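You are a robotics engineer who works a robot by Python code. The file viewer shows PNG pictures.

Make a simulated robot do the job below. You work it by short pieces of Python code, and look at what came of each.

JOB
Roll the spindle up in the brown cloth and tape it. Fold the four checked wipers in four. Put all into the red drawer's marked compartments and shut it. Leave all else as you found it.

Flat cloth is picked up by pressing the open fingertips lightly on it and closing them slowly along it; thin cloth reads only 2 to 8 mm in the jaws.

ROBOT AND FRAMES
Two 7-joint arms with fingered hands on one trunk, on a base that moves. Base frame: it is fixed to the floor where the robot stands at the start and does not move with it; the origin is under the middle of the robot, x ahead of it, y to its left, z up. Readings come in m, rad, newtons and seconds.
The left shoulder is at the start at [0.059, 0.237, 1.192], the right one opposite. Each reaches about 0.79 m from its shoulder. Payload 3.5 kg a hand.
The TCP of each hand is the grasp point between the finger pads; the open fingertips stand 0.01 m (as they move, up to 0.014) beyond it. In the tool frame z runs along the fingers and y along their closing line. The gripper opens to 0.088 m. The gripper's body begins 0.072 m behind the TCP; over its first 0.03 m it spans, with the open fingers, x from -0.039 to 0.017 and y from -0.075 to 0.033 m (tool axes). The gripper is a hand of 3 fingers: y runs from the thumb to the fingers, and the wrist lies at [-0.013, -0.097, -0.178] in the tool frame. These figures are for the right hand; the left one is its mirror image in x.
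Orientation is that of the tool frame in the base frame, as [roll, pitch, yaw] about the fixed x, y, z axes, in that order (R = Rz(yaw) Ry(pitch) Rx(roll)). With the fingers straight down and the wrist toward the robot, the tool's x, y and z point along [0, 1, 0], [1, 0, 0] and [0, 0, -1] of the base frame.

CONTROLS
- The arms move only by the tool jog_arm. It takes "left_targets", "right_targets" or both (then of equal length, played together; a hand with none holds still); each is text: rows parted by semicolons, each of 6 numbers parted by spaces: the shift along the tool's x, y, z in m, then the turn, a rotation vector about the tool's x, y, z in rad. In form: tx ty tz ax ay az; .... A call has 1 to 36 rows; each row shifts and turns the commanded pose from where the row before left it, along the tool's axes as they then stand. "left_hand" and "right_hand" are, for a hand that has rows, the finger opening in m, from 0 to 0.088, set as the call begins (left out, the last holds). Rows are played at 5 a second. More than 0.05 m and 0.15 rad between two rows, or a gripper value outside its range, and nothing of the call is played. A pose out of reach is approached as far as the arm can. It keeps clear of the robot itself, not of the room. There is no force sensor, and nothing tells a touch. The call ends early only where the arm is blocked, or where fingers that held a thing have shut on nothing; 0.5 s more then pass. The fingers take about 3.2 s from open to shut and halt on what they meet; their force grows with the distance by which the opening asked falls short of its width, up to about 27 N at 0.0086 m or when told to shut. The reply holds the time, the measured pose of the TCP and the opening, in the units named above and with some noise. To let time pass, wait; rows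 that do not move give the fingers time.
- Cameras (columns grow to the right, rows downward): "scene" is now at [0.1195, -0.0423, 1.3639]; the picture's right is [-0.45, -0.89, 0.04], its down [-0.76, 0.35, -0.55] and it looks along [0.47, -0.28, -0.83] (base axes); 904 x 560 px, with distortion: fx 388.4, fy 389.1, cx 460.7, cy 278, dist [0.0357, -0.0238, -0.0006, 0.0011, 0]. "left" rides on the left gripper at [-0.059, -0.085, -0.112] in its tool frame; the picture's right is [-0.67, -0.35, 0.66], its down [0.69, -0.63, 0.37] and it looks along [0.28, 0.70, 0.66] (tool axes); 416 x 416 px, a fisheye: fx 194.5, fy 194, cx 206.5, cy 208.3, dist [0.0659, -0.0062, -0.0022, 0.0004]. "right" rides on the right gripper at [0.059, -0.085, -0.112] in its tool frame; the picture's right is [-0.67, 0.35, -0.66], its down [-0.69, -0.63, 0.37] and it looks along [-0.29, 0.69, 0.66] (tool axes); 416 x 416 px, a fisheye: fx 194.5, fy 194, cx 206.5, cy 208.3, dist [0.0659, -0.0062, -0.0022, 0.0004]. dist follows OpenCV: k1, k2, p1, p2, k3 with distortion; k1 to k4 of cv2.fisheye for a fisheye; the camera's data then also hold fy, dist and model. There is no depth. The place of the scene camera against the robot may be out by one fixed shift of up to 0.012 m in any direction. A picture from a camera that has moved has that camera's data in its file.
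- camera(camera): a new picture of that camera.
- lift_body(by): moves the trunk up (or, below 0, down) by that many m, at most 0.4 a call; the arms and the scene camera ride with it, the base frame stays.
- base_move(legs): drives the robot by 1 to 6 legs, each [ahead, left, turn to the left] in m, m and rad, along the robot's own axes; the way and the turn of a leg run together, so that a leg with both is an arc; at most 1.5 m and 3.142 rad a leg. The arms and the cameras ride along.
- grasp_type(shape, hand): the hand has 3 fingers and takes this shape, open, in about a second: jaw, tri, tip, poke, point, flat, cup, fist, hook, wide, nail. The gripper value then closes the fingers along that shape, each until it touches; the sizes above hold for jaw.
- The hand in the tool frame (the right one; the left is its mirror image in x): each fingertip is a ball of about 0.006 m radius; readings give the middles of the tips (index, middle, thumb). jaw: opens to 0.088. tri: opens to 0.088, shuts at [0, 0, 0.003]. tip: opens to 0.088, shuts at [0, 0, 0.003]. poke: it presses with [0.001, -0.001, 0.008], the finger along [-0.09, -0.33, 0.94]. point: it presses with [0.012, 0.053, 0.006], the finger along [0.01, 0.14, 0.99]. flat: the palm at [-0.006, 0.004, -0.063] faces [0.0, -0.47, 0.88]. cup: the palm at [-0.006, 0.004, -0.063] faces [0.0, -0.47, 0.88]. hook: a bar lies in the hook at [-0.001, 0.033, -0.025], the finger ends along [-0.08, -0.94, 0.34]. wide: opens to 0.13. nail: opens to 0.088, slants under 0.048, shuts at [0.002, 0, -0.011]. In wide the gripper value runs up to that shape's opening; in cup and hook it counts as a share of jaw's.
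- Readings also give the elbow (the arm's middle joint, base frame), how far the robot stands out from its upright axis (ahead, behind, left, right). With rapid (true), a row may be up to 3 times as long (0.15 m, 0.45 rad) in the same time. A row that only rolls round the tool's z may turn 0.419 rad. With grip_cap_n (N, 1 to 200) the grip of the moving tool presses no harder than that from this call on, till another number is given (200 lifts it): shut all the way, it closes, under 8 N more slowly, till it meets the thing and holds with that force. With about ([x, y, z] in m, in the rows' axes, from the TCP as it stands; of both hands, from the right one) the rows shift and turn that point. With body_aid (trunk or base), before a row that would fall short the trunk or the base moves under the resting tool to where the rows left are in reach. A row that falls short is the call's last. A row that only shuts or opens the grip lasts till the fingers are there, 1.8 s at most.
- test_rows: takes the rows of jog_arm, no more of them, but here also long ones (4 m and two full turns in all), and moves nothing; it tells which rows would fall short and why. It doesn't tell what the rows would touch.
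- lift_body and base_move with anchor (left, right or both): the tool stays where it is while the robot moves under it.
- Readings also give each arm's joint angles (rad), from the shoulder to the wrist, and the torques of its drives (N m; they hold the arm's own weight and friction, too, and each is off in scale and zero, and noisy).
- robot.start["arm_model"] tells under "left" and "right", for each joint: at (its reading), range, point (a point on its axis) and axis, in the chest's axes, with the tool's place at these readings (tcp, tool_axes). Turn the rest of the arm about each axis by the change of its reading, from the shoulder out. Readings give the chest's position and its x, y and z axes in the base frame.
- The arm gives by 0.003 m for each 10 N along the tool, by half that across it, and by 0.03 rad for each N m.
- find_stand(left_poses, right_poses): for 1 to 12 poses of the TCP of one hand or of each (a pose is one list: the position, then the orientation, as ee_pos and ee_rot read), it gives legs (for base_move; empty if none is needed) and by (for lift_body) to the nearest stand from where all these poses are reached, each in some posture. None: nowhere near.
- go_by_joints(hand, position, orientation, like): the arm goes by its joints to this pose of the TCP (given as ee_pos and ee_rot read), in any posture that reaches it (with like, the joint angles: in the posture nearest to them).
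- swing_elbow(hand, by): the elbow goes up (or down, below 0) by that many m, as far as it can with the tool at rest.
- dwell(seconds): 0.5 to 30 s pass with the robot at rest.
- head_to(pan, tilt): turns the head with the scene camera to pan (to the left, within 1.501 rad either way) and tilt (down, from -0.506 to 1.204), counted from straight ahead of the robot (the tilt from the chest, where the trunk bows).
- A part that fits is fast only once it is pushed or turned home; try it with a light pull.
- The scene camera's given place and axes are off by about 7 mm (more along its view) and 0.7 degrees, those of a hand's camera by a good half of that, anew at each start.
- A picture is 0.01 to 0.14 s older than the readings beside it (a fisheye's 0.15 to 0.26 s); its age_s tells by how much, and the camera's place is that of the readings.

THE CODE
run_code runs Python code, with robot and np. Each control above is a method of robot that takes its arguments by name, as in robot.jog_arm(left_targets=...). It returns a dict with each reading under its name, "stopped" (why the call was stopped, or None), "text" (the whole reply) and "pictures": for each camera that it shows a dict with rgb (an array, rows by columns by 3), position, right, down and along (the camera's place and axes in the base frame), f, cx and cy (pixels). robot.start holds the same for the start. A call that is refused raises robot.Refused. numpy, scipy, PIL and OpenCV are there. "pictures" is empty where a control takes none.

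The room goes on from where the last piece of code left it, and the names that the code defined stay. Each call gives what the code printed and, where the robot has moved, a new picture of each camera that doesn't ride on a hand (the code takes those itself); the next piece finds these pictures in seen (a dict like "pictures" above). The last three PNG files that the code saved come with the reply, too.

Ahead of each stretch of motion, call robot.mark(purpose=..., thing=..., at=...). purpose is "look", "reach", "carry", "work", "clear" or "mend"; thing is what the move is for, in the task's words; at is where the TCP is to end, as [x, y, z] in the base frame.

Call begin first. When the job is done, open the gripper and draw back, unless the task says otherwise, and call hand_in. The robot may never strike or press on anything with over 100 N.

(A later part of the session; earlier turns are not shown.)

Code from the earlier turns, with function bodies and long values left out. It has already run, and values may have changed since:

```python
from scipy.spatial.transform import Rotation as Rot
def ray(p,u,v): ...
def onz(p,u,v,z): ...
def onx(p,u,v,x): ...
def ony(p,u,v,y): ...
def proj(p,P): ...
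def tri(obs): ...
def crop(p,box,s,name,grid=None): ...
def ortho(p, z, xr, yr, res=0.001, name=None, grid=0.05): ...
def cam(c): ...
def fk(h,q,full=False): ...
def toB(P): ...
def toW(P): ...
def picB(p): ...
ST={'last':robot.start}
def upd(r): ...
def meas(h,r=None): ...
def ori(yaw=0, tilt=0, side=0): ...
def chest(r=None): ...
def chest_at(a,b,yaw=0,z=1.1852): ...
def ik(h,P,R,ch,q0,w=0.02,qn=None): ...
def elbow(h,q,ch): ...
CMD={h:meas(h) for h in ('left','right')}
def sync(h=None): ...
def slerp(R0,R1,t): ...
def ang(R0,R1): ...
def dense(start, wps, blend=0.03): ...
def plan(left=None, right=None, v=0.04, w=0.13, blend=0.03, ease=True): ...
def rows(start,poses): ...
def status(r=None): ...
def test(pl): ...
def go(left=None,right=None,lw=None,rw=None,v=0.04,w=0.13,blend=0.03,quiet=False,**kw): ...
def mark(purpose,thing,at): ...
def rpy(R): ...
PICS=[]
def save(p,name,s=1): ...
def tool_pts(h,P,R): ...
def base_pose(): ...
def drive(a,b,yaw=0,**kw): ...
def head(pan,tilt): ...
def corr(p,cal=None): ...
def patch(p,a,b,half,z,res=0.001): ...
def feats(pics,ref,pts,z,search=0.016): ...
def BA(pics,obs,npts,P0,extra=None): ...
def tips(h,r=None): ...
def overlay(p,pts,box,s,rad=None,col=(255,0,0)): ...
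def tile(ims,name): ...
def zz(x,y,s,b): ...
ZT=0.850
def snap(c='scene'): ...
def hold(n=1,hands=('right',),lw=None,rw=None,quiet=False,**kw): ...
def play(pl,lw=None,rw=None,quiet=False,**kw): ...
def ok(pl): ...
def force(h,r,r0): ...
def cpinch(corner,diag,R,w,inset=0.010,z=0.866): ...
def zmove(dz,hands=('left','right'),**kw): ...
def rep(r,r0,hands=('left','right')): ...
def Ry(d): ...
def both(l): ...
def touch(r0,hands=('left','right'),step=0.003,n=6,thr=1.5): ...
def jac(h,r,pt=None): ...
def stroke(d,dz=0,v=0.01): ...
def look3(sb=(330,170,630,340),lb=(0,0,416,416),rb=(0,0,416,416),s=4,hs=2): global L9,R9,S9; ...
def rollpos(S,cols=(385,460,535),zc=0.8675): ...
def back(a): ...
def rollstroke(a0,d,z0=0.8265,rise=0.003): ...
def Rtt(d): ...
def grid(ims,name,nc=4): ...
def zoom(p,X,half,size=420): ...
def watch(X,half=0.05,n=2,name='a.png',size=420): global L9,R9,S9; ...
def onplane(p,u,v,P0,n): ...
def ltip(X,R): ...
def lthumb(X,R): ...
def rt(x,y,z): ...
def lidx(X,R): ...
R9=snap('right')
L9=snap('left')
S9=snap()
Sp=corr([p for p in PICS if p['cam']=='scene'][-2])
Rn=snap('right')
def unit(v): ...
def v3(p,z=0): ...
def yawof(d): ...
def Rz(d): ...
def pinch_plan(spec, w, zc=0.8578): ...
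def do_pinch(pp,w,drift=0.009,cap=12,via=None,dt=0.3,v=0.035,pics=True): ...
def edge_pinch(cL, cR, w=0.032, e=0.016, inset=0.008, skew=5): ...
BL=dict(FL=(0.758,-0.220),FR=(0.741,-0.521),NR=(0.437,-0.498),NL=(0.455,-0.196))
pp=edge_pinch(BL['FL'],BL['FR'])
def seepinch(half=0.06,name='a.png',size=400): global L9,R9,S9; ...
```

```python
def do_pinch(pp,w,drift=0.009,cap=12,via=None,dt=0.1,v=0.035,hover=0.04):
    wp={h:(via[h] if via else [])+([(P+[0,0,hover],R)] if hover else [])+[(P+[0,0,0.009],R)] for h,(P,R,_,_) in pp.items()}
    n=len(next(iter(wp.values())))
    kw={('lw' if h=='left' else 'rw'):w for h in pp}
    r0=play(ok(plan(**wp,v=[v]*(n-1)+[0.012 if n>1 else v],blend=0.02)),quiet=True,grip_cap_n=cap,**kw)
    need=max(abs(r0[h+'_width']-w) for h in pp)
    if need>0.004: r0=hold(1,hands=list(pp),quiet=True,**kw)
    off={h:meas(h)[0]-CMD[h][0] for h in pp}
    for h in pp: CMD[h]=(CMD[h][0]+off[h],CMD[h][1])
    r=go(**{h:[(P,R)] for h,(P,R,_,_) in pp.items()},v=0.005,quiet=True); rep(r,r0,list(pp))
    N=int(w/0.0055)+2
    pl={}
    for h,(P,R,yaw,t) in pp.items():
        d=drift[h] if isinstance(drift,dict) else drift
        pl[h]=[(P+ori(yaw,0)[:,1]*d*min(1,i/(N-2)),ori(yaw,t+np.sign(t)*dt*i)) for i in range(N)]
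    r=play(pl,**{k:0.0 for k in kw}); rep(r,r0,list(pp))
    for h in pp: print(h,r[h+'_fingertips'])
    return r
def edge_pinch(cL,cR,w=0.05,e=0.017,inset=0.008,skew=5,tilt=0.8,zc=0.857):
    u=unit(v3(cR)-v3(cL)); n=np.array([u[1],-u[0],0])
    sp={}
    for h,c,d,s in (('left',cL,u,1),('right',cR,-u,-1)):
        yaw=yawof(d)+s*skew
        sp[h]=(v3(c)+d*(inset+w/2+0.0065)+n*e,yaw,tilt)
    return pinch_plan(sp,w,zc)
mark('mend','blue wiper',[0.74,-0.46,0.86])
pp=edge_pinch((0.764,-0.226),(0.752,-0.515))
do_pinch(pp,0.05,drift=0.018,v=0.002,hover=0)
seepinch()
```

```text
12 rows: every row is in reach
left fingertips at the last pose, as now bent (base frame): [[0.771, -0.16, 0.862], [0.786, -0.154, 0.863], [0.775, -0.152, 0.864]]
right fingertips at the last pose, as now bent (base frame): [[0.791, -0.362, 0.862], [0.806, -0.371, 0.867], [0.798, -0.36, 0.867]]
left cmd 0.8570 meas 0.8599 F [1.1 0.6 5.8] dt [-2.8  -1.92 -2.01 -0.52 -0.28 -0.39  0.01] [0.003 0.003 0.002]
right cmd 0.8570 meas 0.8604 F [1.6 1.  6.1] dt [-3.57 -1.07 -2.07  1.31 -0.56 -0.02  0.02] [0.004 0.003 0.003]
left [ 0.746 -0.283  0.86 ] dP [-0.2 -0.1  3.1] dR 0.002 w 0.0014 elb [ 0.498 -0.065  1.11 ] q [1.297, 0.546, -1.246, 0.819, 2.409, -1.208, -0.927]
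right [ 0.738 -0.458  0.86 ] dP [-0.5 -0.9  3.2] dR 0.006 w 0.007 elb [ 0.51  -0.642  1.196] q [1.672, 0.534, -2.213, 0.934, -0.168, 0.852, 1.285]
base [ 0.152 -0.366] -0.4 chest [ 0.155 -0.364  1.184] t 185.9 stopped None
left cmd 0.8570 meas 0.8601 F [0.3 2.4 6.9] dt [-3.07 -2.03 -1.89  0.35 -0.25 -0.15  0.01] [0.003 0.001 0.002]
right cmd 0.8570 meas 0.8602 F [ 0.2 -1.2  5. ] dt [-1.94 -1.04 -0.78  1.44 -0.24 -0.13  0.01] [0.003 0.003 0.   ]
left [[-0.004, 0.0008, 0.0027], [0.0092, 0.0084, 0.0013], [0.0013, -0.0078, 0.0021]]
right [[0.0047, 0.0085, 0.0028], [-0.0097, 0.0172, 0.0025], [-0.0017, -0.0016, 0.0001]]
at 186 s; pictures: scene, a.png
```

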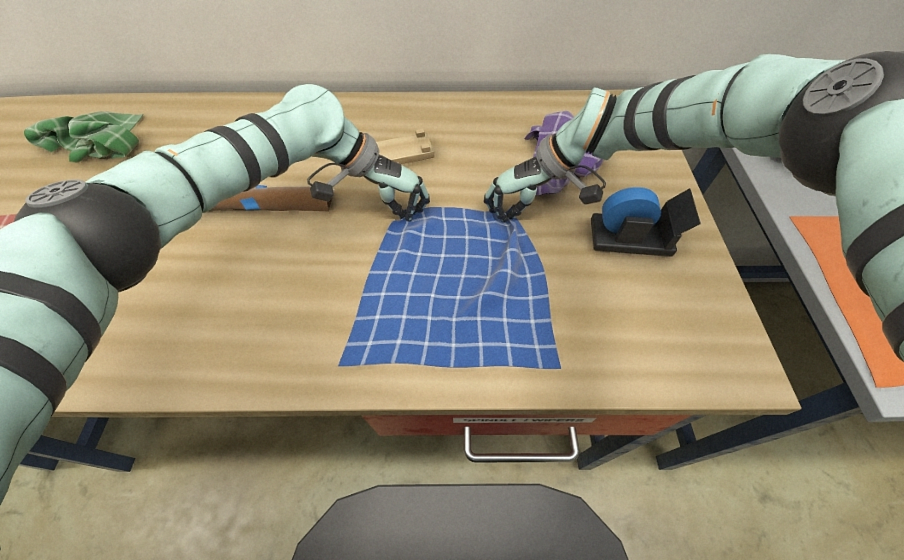

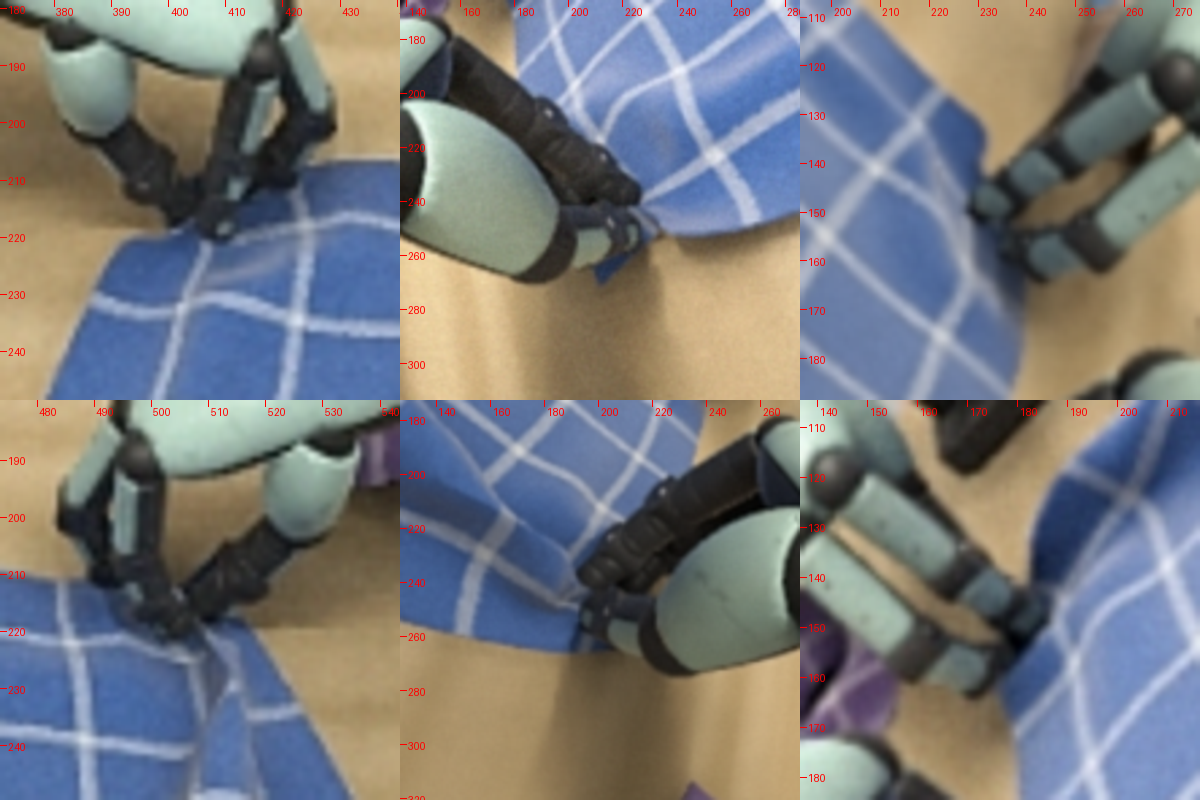

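```python
mark('work','blue wiper',[0.48,-0.46,0.87])
go(**{h:[(CMD[h][0]+[-0.012,0,0.035],CMD[h][1])] for h in ('left','right')},v=0.010)
print(ST['last']['left_fingertips'],ST['last']['right_fingertips'])
seepinch()
ortho(S9,ZT,(0.40,0.85),(-0.65,-0.1),0.0005,'c.png',0.02)
```

```text
left [ 0.734 -0.283  0.892] dP [0.1 0.1 0.2] dR 0.003 w 0.0008 elb [ 0.497 -0.038  1.133] q [1.34, 0.66, -1.297, 1.019, 2.412, -1.161, -0.826]
right [ 0.727 -0.457  0.892] dP [-0.3 -0.1  0.3] dR 0.008 w 0.0062 elb [ 0.506 -0.656  1.233] q [1.773, 0.613, -2.227, 1.11, -0.161, 0.785, 1.342]
base [ 0.152 -0.366] -0.4 chest [ 0.156 -0.363  1.184] t 187.7 stopped None
[[-0.004, 0.0008, 0.0027], [0.0092, 0.0075, 0.0013], [0.0018, -0.0073, 0.0024]] [[0.0037, 0.0077, 0.0033], [-0.0099, 0.0151, 0.0011], [-0.0026, 0.0008, 0.0004]]
at 189 s; pictures: scene, a.png, c.png
```

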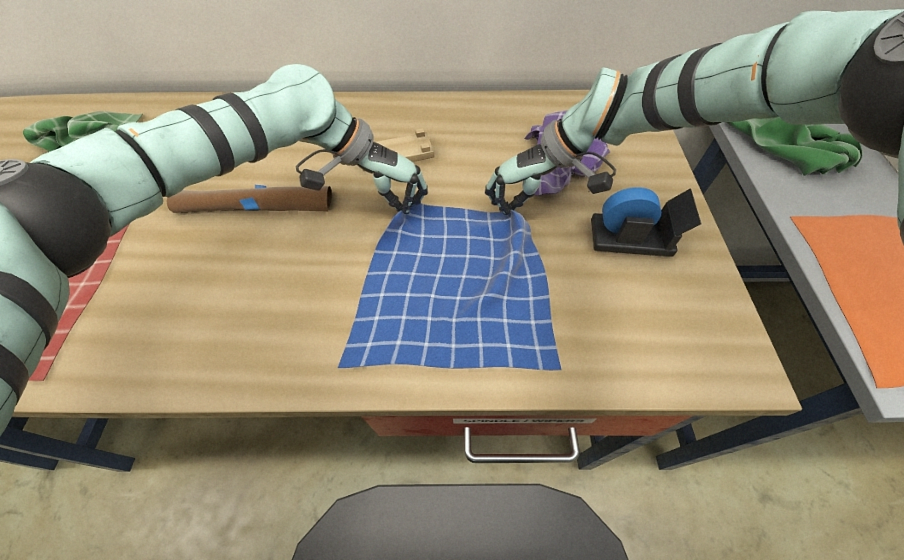

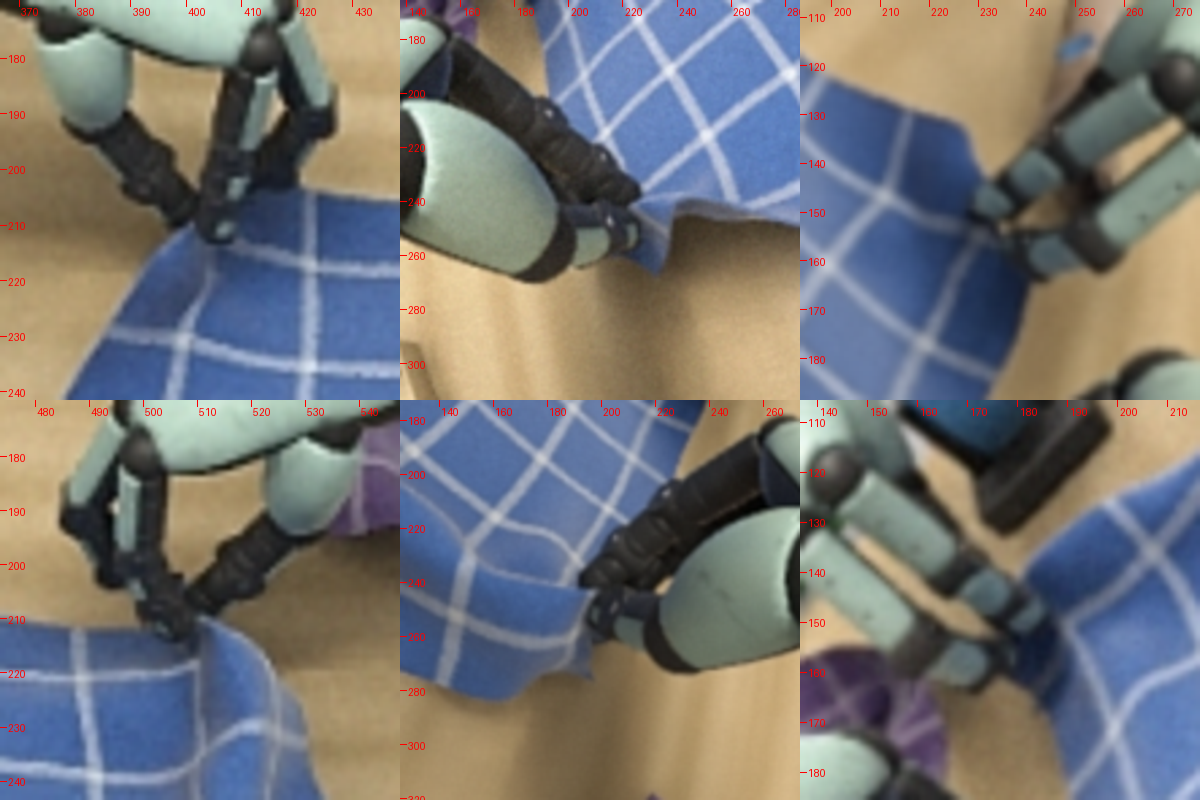

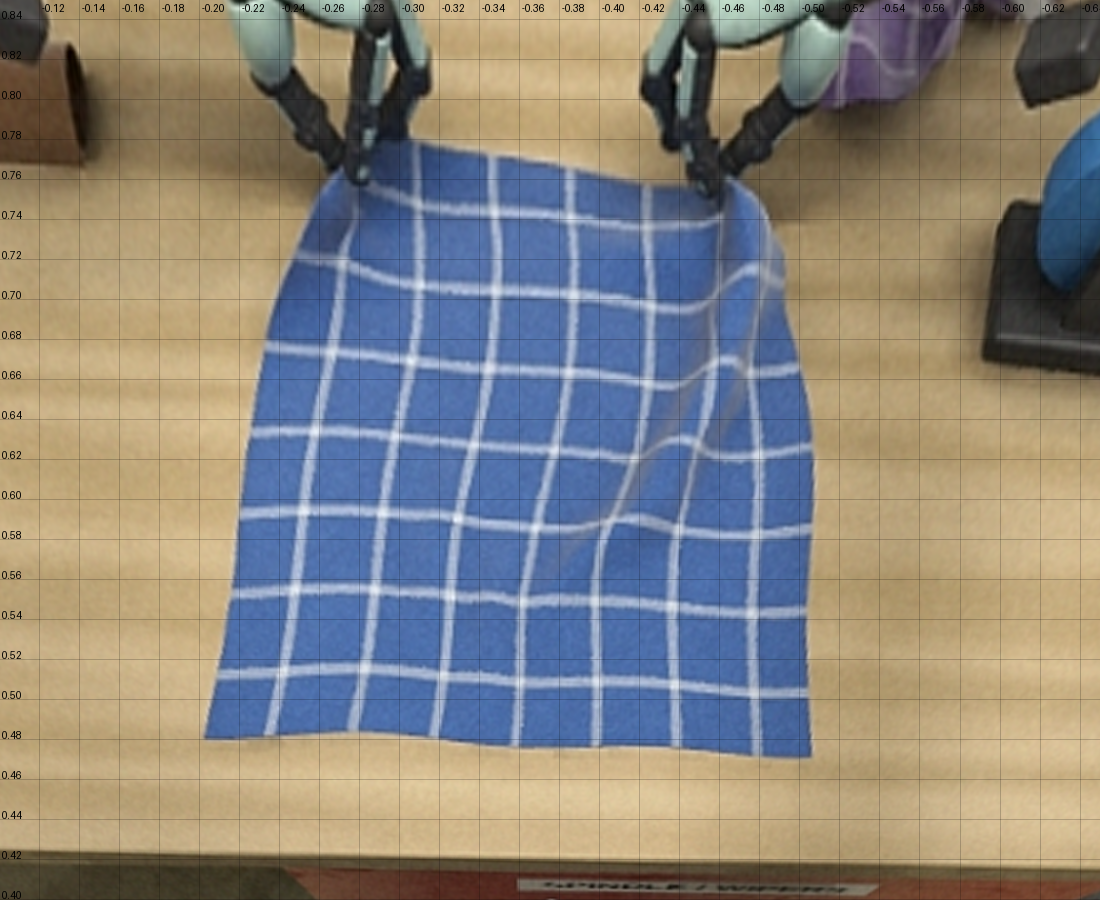

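```python
def arc(h,dst,Rend,prof,zb=0.86):
    P,R=CMD[h]; d=v3(dst)-v3(P)
    return [(v3(P)+d*s+[0,0,zb+z],slerp(R,Rend,s)) for s,z in prof]
prof=[(0.15,0.075),(0.45,0.11),(0.75,0.085),(0.95,0.035),(1.0,0.016)]
wl=arc('left',(0.488,-0.255),Ry(-18)@ori(-84,5),prof)
wr=arc('right',(0.482,-0.446),Ry(-18)@ori(80,5),prof)
pl=ok(plan(left=wl,right=wr,v=[0.022,0.022,0.022,0.018,0.01],blend=0.03))
play(pl)
seepinch(0.08)
ortho(S9,ZT,(0.40,0.85),(-0.65,-0.1),0.0005,'c.png',0.02)
```

```text
18 rows: every row is in reach
left fingertips at the last pose, as now bent (base frame): [[0.516, -0.185, 0.872], [0.53, -0.188, 0.879], [0.521, -0.174, 0.874]]
right fingertips at the last pose, as now bent (base frame): [[0.537, -0.366, 0.872], [0.55, -0.358, 0.879], [0.545, -0.371, 0.877]]
left [ 0.488 -0.256  0.876] dP [ 0.3 -0.7  0.3] dR 0.006 w 0.0008 elb [0.371 0.123 1.126] q [0.918, 1.239, -1.349, 2.388, 0.822, -0.635, 0.243]
right [ 0.481 -0.446  0.876] dP [-1.3 -0.3  0.5] dR 0.003 w 0.0053 elb [ 0.46  -0.765  1.232] q [1.663, 0.991, -2.196, 2.395, -0.08, -0.684, 1.518]
base [ 0.152 -0.366] -0.4 chest [ 0.154 -0.363  1.185] t 194.7 stopped None
at 195 s; pictures: scene, a.png, c.png
```

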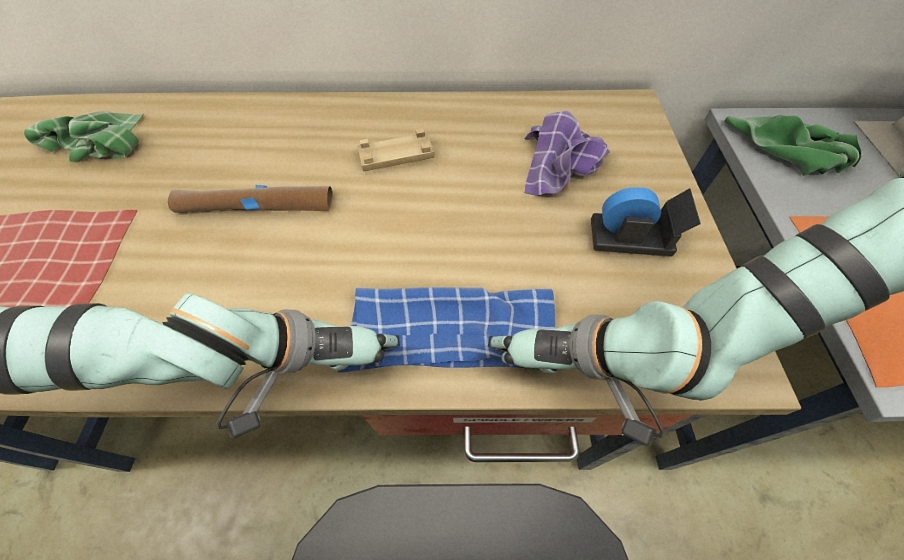

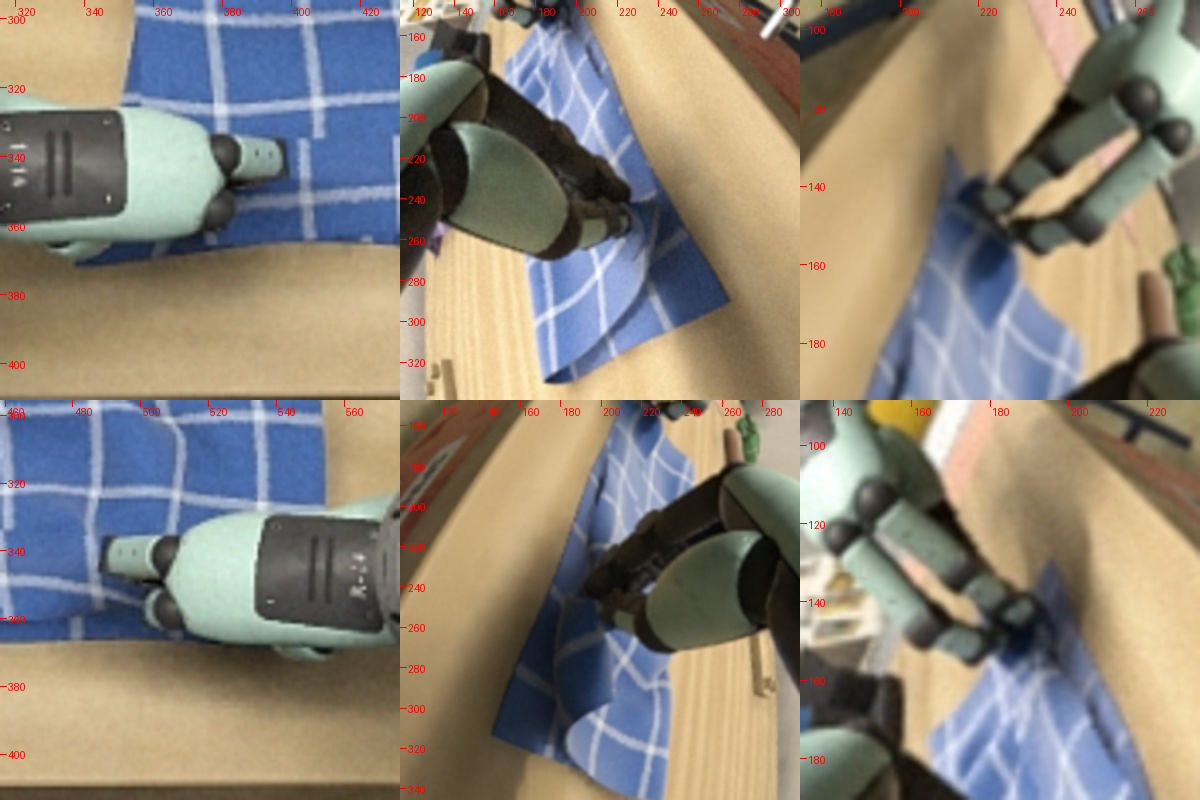

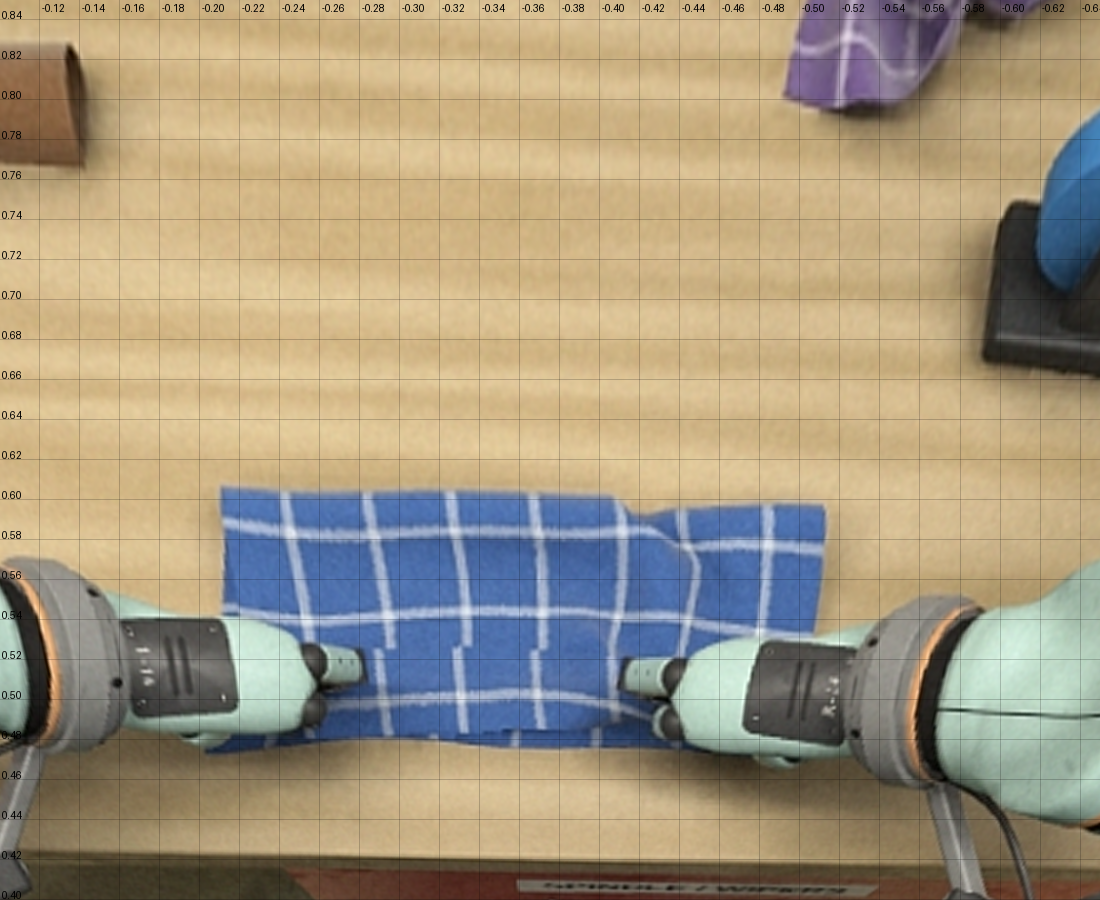

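```python
tile([overlay(L9,[],(130,100,310,350),4),overlay(R9,[],(110,100,290,360),4)],'b.png')
crop(S9,(330,270,580,385),5,'a.png',10)
```

```text
at 195 s; pictures: b.png, a.png
```

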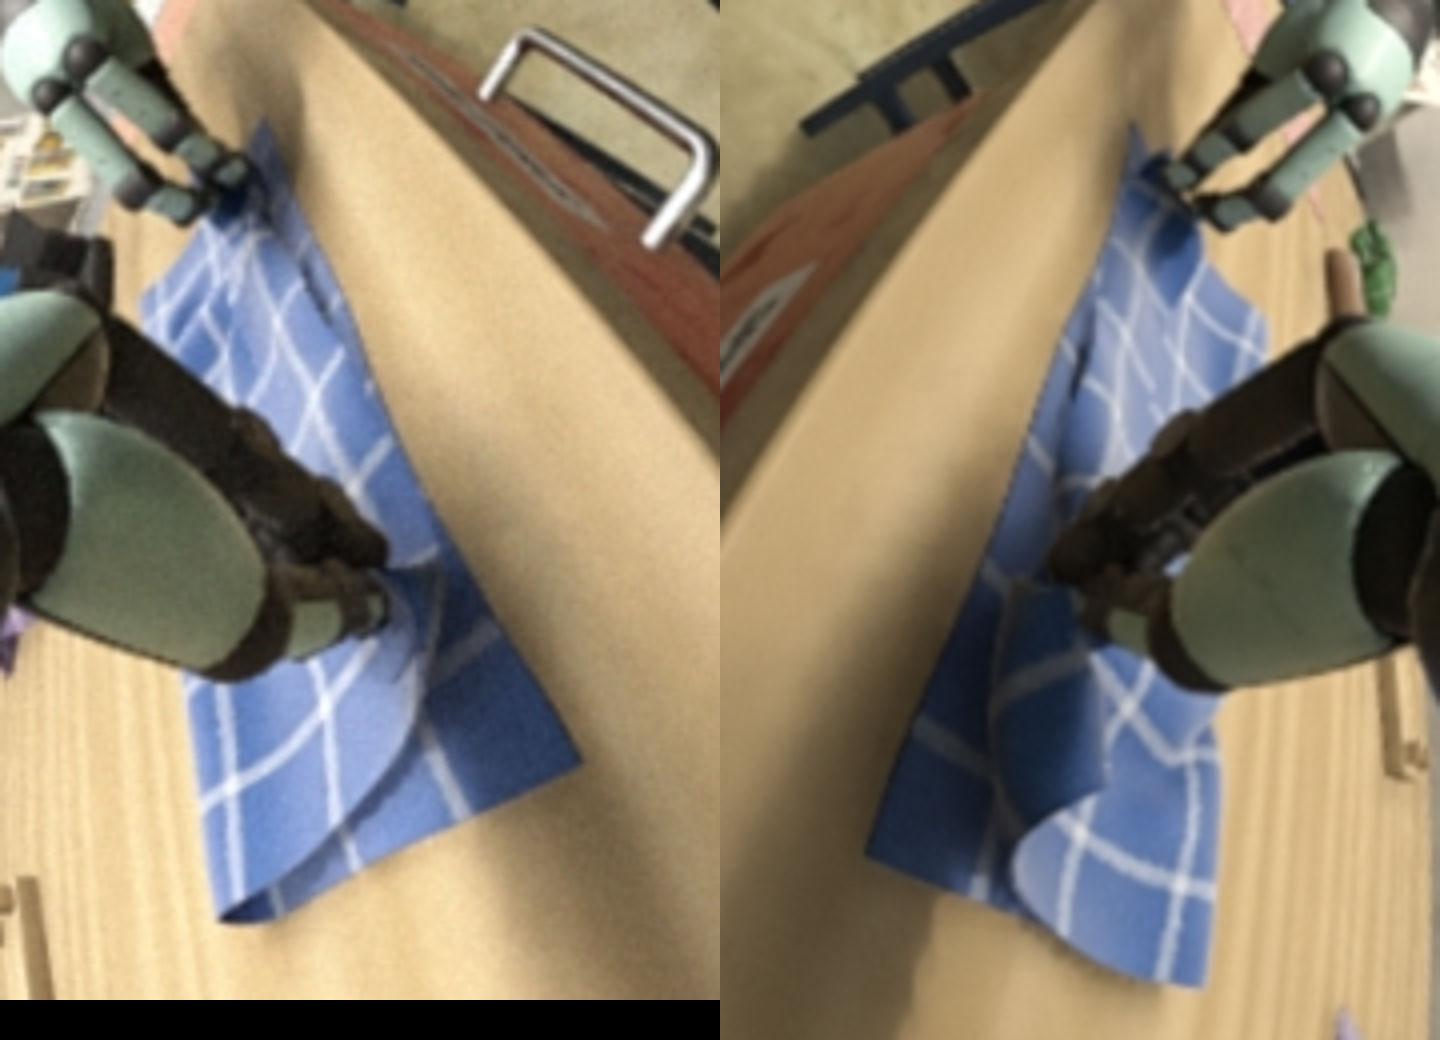

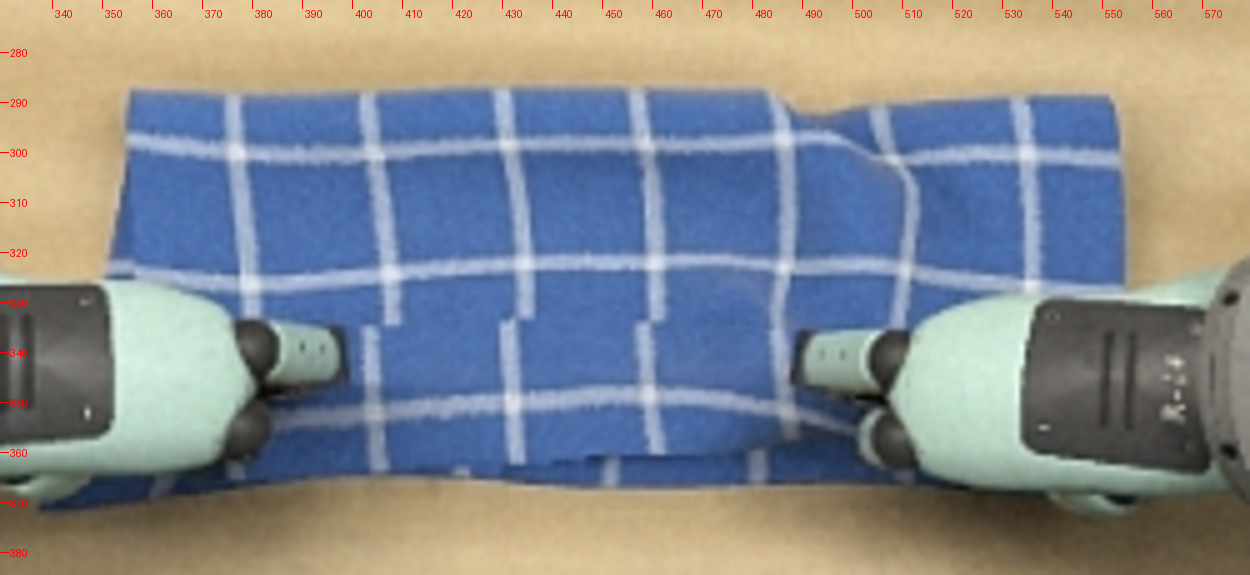

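```python
mark('mend','blue wiper',[0.52,-0.45,0.885])
RLe,RRe=Ry(-65)@ori(-84,5),Ry(-65)@ori(80,5)
Rl,Rr=CMD['left'][1],CMD['right'][1]
wl=[([0.515,-0.253,0.915],slerp(Rl,RLe,0.4)),([0.55,-0.251,0.93],slerp(Rl,RLe,0.85)),([0.535,-0.251,0.905],RLe),([0.522,-0.251,0.885],RLe)]
wr=[([0.509,-0.448,0.915],slerp(Rr,RRe,0.4)),([0.544,-0.450,0.93],slerp(Rr,RRe,0.85)),([0.529,-0.450,0.905],RRe),([0.516,-0.450,0.885],RRe)]
pl=ok(plan(left=wl,right=wr,v=0.014,w=0.11,blend=0.015))
play(pl)
def seefold(ar=(0.40,0.75),br=(-0.62,-0.1)):
    global S9,L9,R9
    S9=snap();L9=snap('left');R9=snap('right')
    tile([overlay(L9,[],(100,60,340,360),3),overlay(R9,[],(76,60,316,360),3)],'b.png')
    ortho(S9,ZT+0.003,ar,br,0.0005,'c.png',0.02)
seefold()
```

```text
12 rows: every row is in reach
left fingertips at the last pose, as now bent (base frame): [[0.554, -0.175, 0.88], [0.558, -0.18, 0.894], [0.554, -0.165, 0.885]]
right fingertips at the last pose, as now bent (base frame): [[0.575, -0.364, 0.881], [0.579, -0.358, 0.895], [0.577, -0.37, 0.889]]
left [ 0.521 -0.252  0.885] dP [-0.6 -0.5  0. ] dR 0.002 w 0.0008 elb [0.256 0.12  1.013] q [0.237, 1.042, -0.984, 2.349, -0.473, -0.557, 0.265]
right [ 0.515 -0.451  0.885] dP [-1.  -0.9  0.2] dR 0.006 w 0.0042 elb [ 0.45  -0.771  1.128] q [1.293, 0.892, -2.19, 2.327, -0.51, -1.482, 1.389]
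base [ 0.152 -0.366] -0.4 chest [ 0.154 -0.363  1.185] t 197.6 stopped None
at 198 s; pictures: scene, b.png, c.png
```

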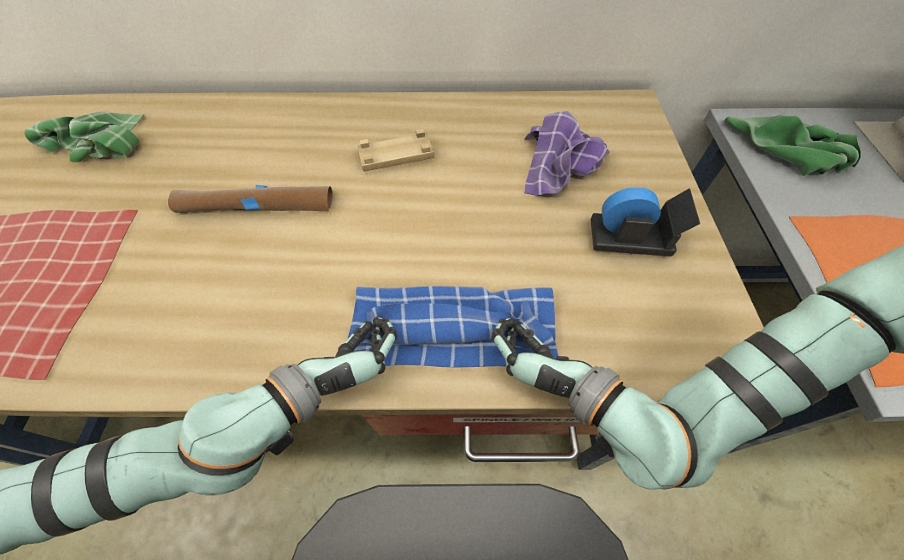

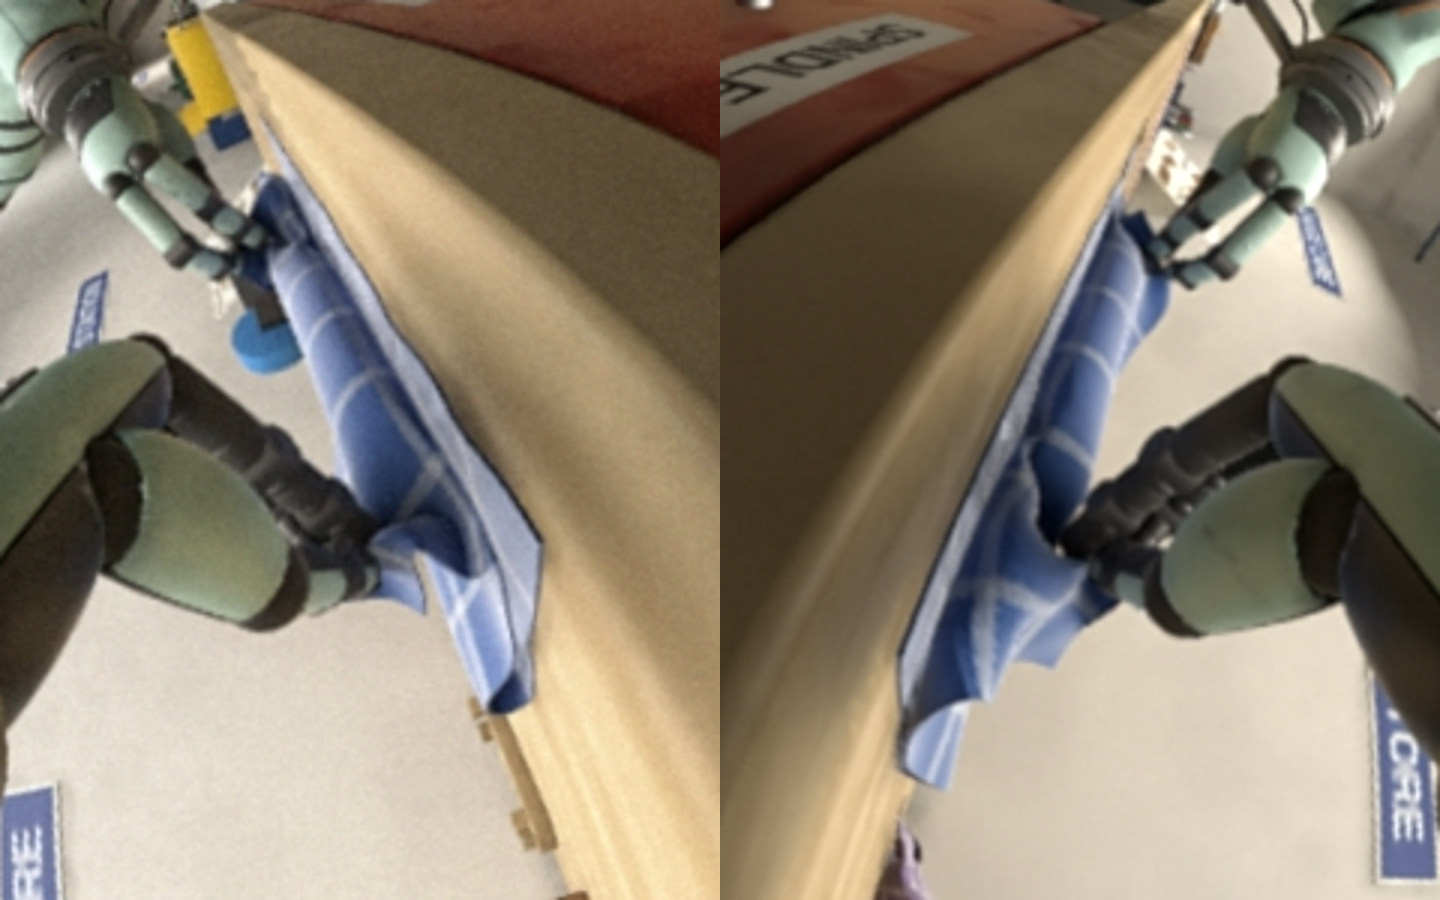

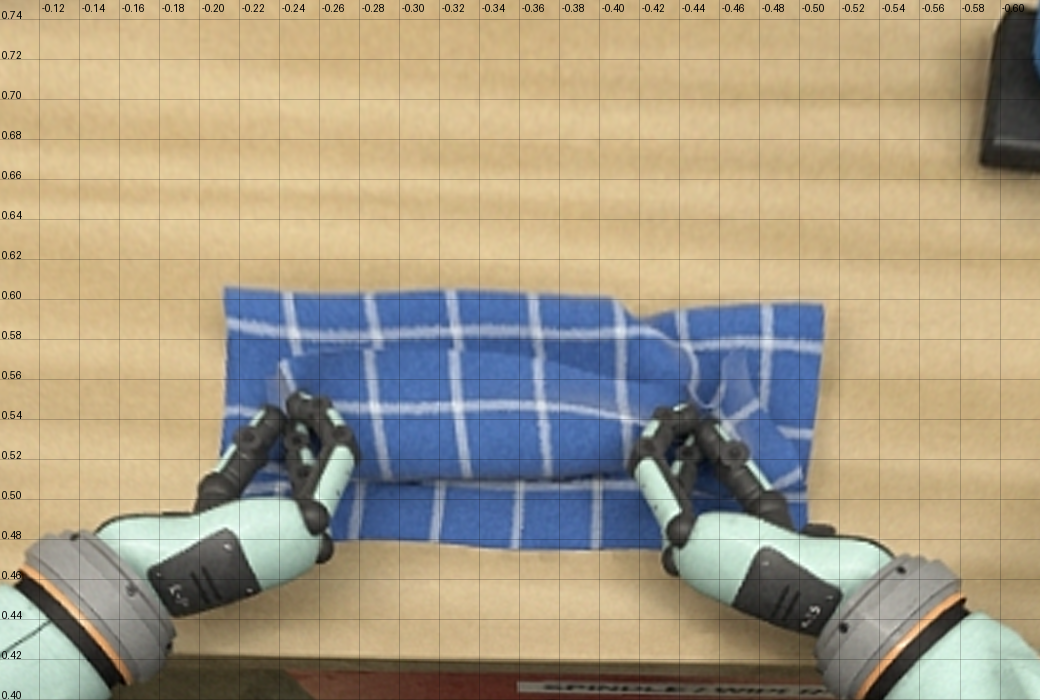

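```python
RLm,RRm=Ry(-45)@ori(-84,5),Ry(-45)@ori(80,5)
def pair(l,RL,RR): return dict(left=[([a+0.003,bl,z],RL) for a,z,bl,br in l],right=[([a-0.003,br,z],RR) for a,z,bl,br in l])
pl=ok(plan(**pair([(0.555,0.945,-0.252,-0.452),(0.60,0.972,-0.253,-0.456),(0.632,0.968,-0.254,-0.459)],RLm,RRm),v=0.02,w=0.11,blend=0.02))
play(pl)
seefold()
```

```text
9 rows: every row is in reach
left fingertips at the last pose, as now bent (base frame): [[0.664, -0.162, 0.963], [0.673, -0.166, 0.975], [0.667, -0.152, 0.967]]
right fingertips at the last pose, as now bent (base frame): [[0.685, -0.358, 0.963], [0.695, -0.35, 0.976], [0.69, -0.361, 0.972]]
left [ 0.634 -0.254  0.968] dP [-0.5 -0.4  0.4] dR 0.008 w 0.0008 elb [0.393 0.112 1.152] q [1.059, 1.229, -1.215, 2.204, 0.621, -0.532, 0.155]
right [ 0.628 -0.46   0.968] dP [-1.  -0.8  0.4] dR 0.005 w 0.0042 elb [ 0.441 -0.78   1.274] q [1.801, 1.107, -2.117, 2.213, -0.29, -0.635, 1.468]
base [ 0.152 -0.366] -0.4 chest [ 0.155 -0.363  1.185] t 199.9 stopped None
at 201 s; pictures: scene, b.png, c.png
```

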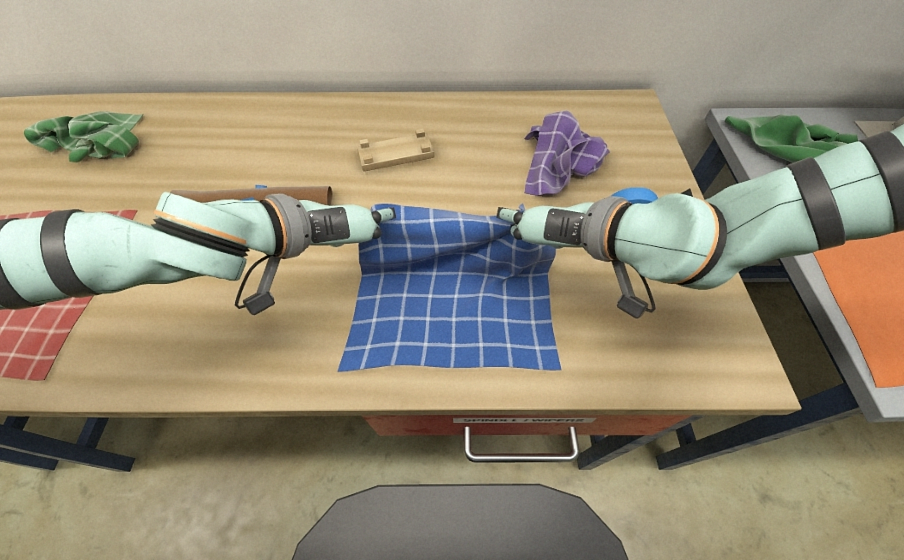

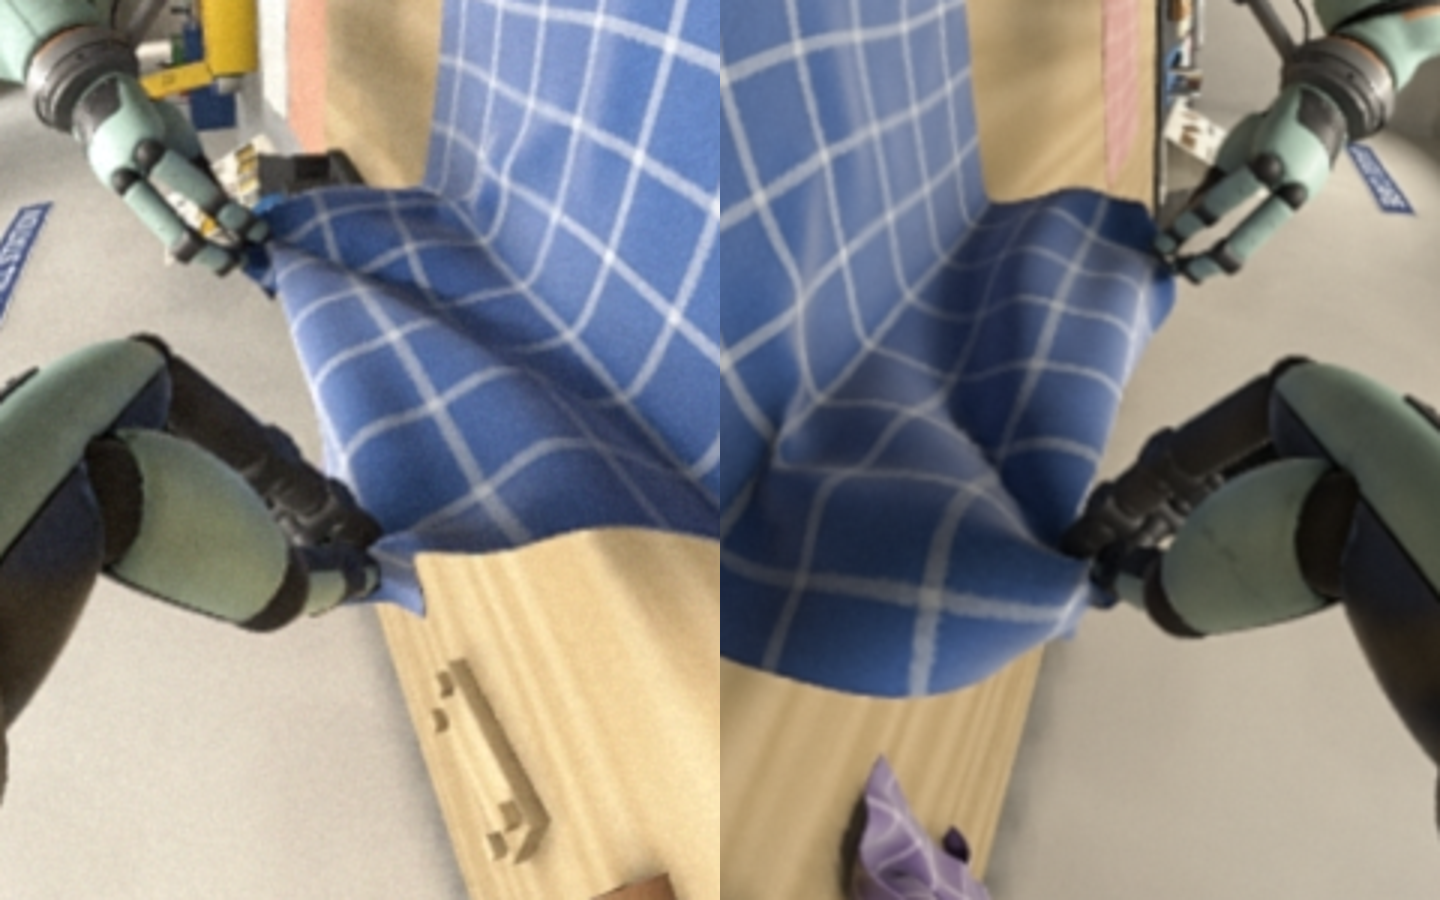

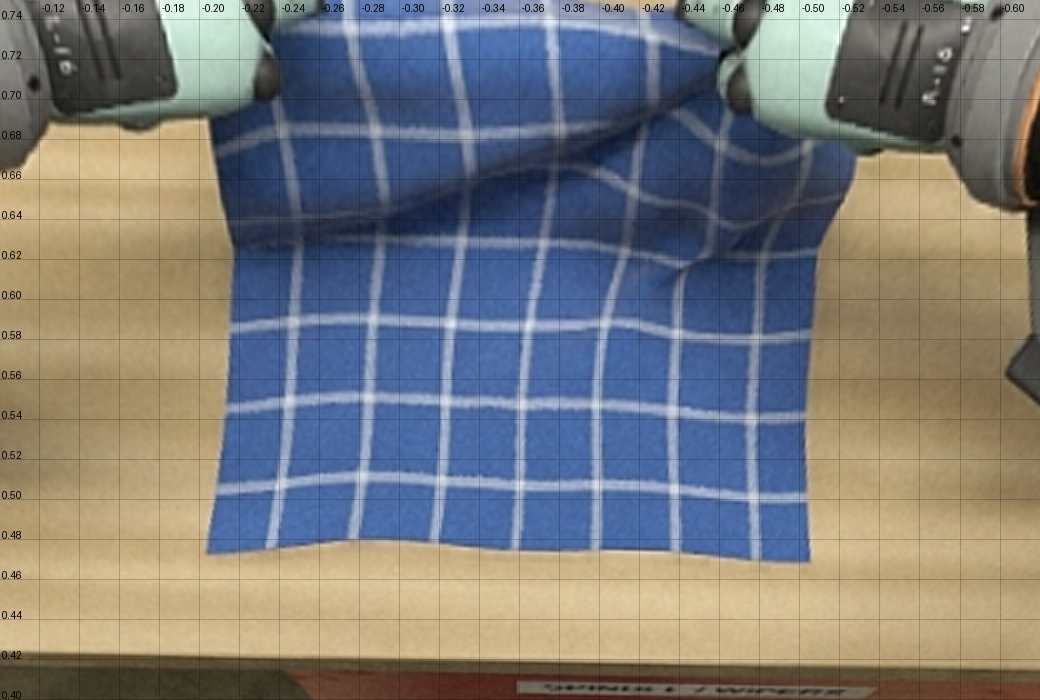

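```python
mark('work','blue wiper',[0.50,-0.455,0.87])
pl=ok(plan(**pair([(0.575,0.945,-0.250,-0.455),(0.525,0.90,-0.247,-0.452),(0.505,0.874,-0.246,-0.451)],RLm,RRm),v=[0.02,0.018,0.01],blend=0.02))
play(pl,quiet=True)
S9=snap(); ortho(S9,ZT+0.003,(0.40,0.75),(-0.62,-0.1),0.0005,'a.png',0.02)
mark('clear','blue wiper',[0.47,-0.47,0.89])
pl=plan(**pair([(0.500,0.875,-0.243,-0.454),(0.480,0.880,-0.238,-0.459)],RLm,RRm),v=[0.0015,0.007],ease=False,blend=0.002)
play(pl,lw=0.045,rw=0.045)
seefold()
```

```text
12 rows: every row is in reach
left fingertips at the last pose, as now bent (base frame): [[0.537, -0.173, 0.869], [0.547, -0.177, 0.881], [0.54, -0.162, 0.873]]
right fingertips at the last pose, as now bent (base frame): [[0.559, -0.37, 0.868], [0.568, -0.36, 0.881], [0.563, -0.371, 0.878]]
left [ 0.483 -0.239  0.88 ] dP [-0.1 -0.7  0.2] dR 0.008 w 0.0448 elb [0.283 0.143 1.065] q [0.386, 1.218, -1.08, 2.492, 0.026, -0.668, 0.286]
right [ 0.476 -0.459  0.88 ] dP [-1.1 -0.4  0.1] dR 0.006 w 0.0451 elb [ 0.447 -0.785  1.164] q [1.396, 0.981, -2.22, 2.482, -0.342, -1.265, 1.429]
base [ 0.152 -0.366] -0.4 chest [ 0.154 -0.363  1.185] t 205.4 stopped None
at 205 s; pictures: scene, a.png, b.png, c.png
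```

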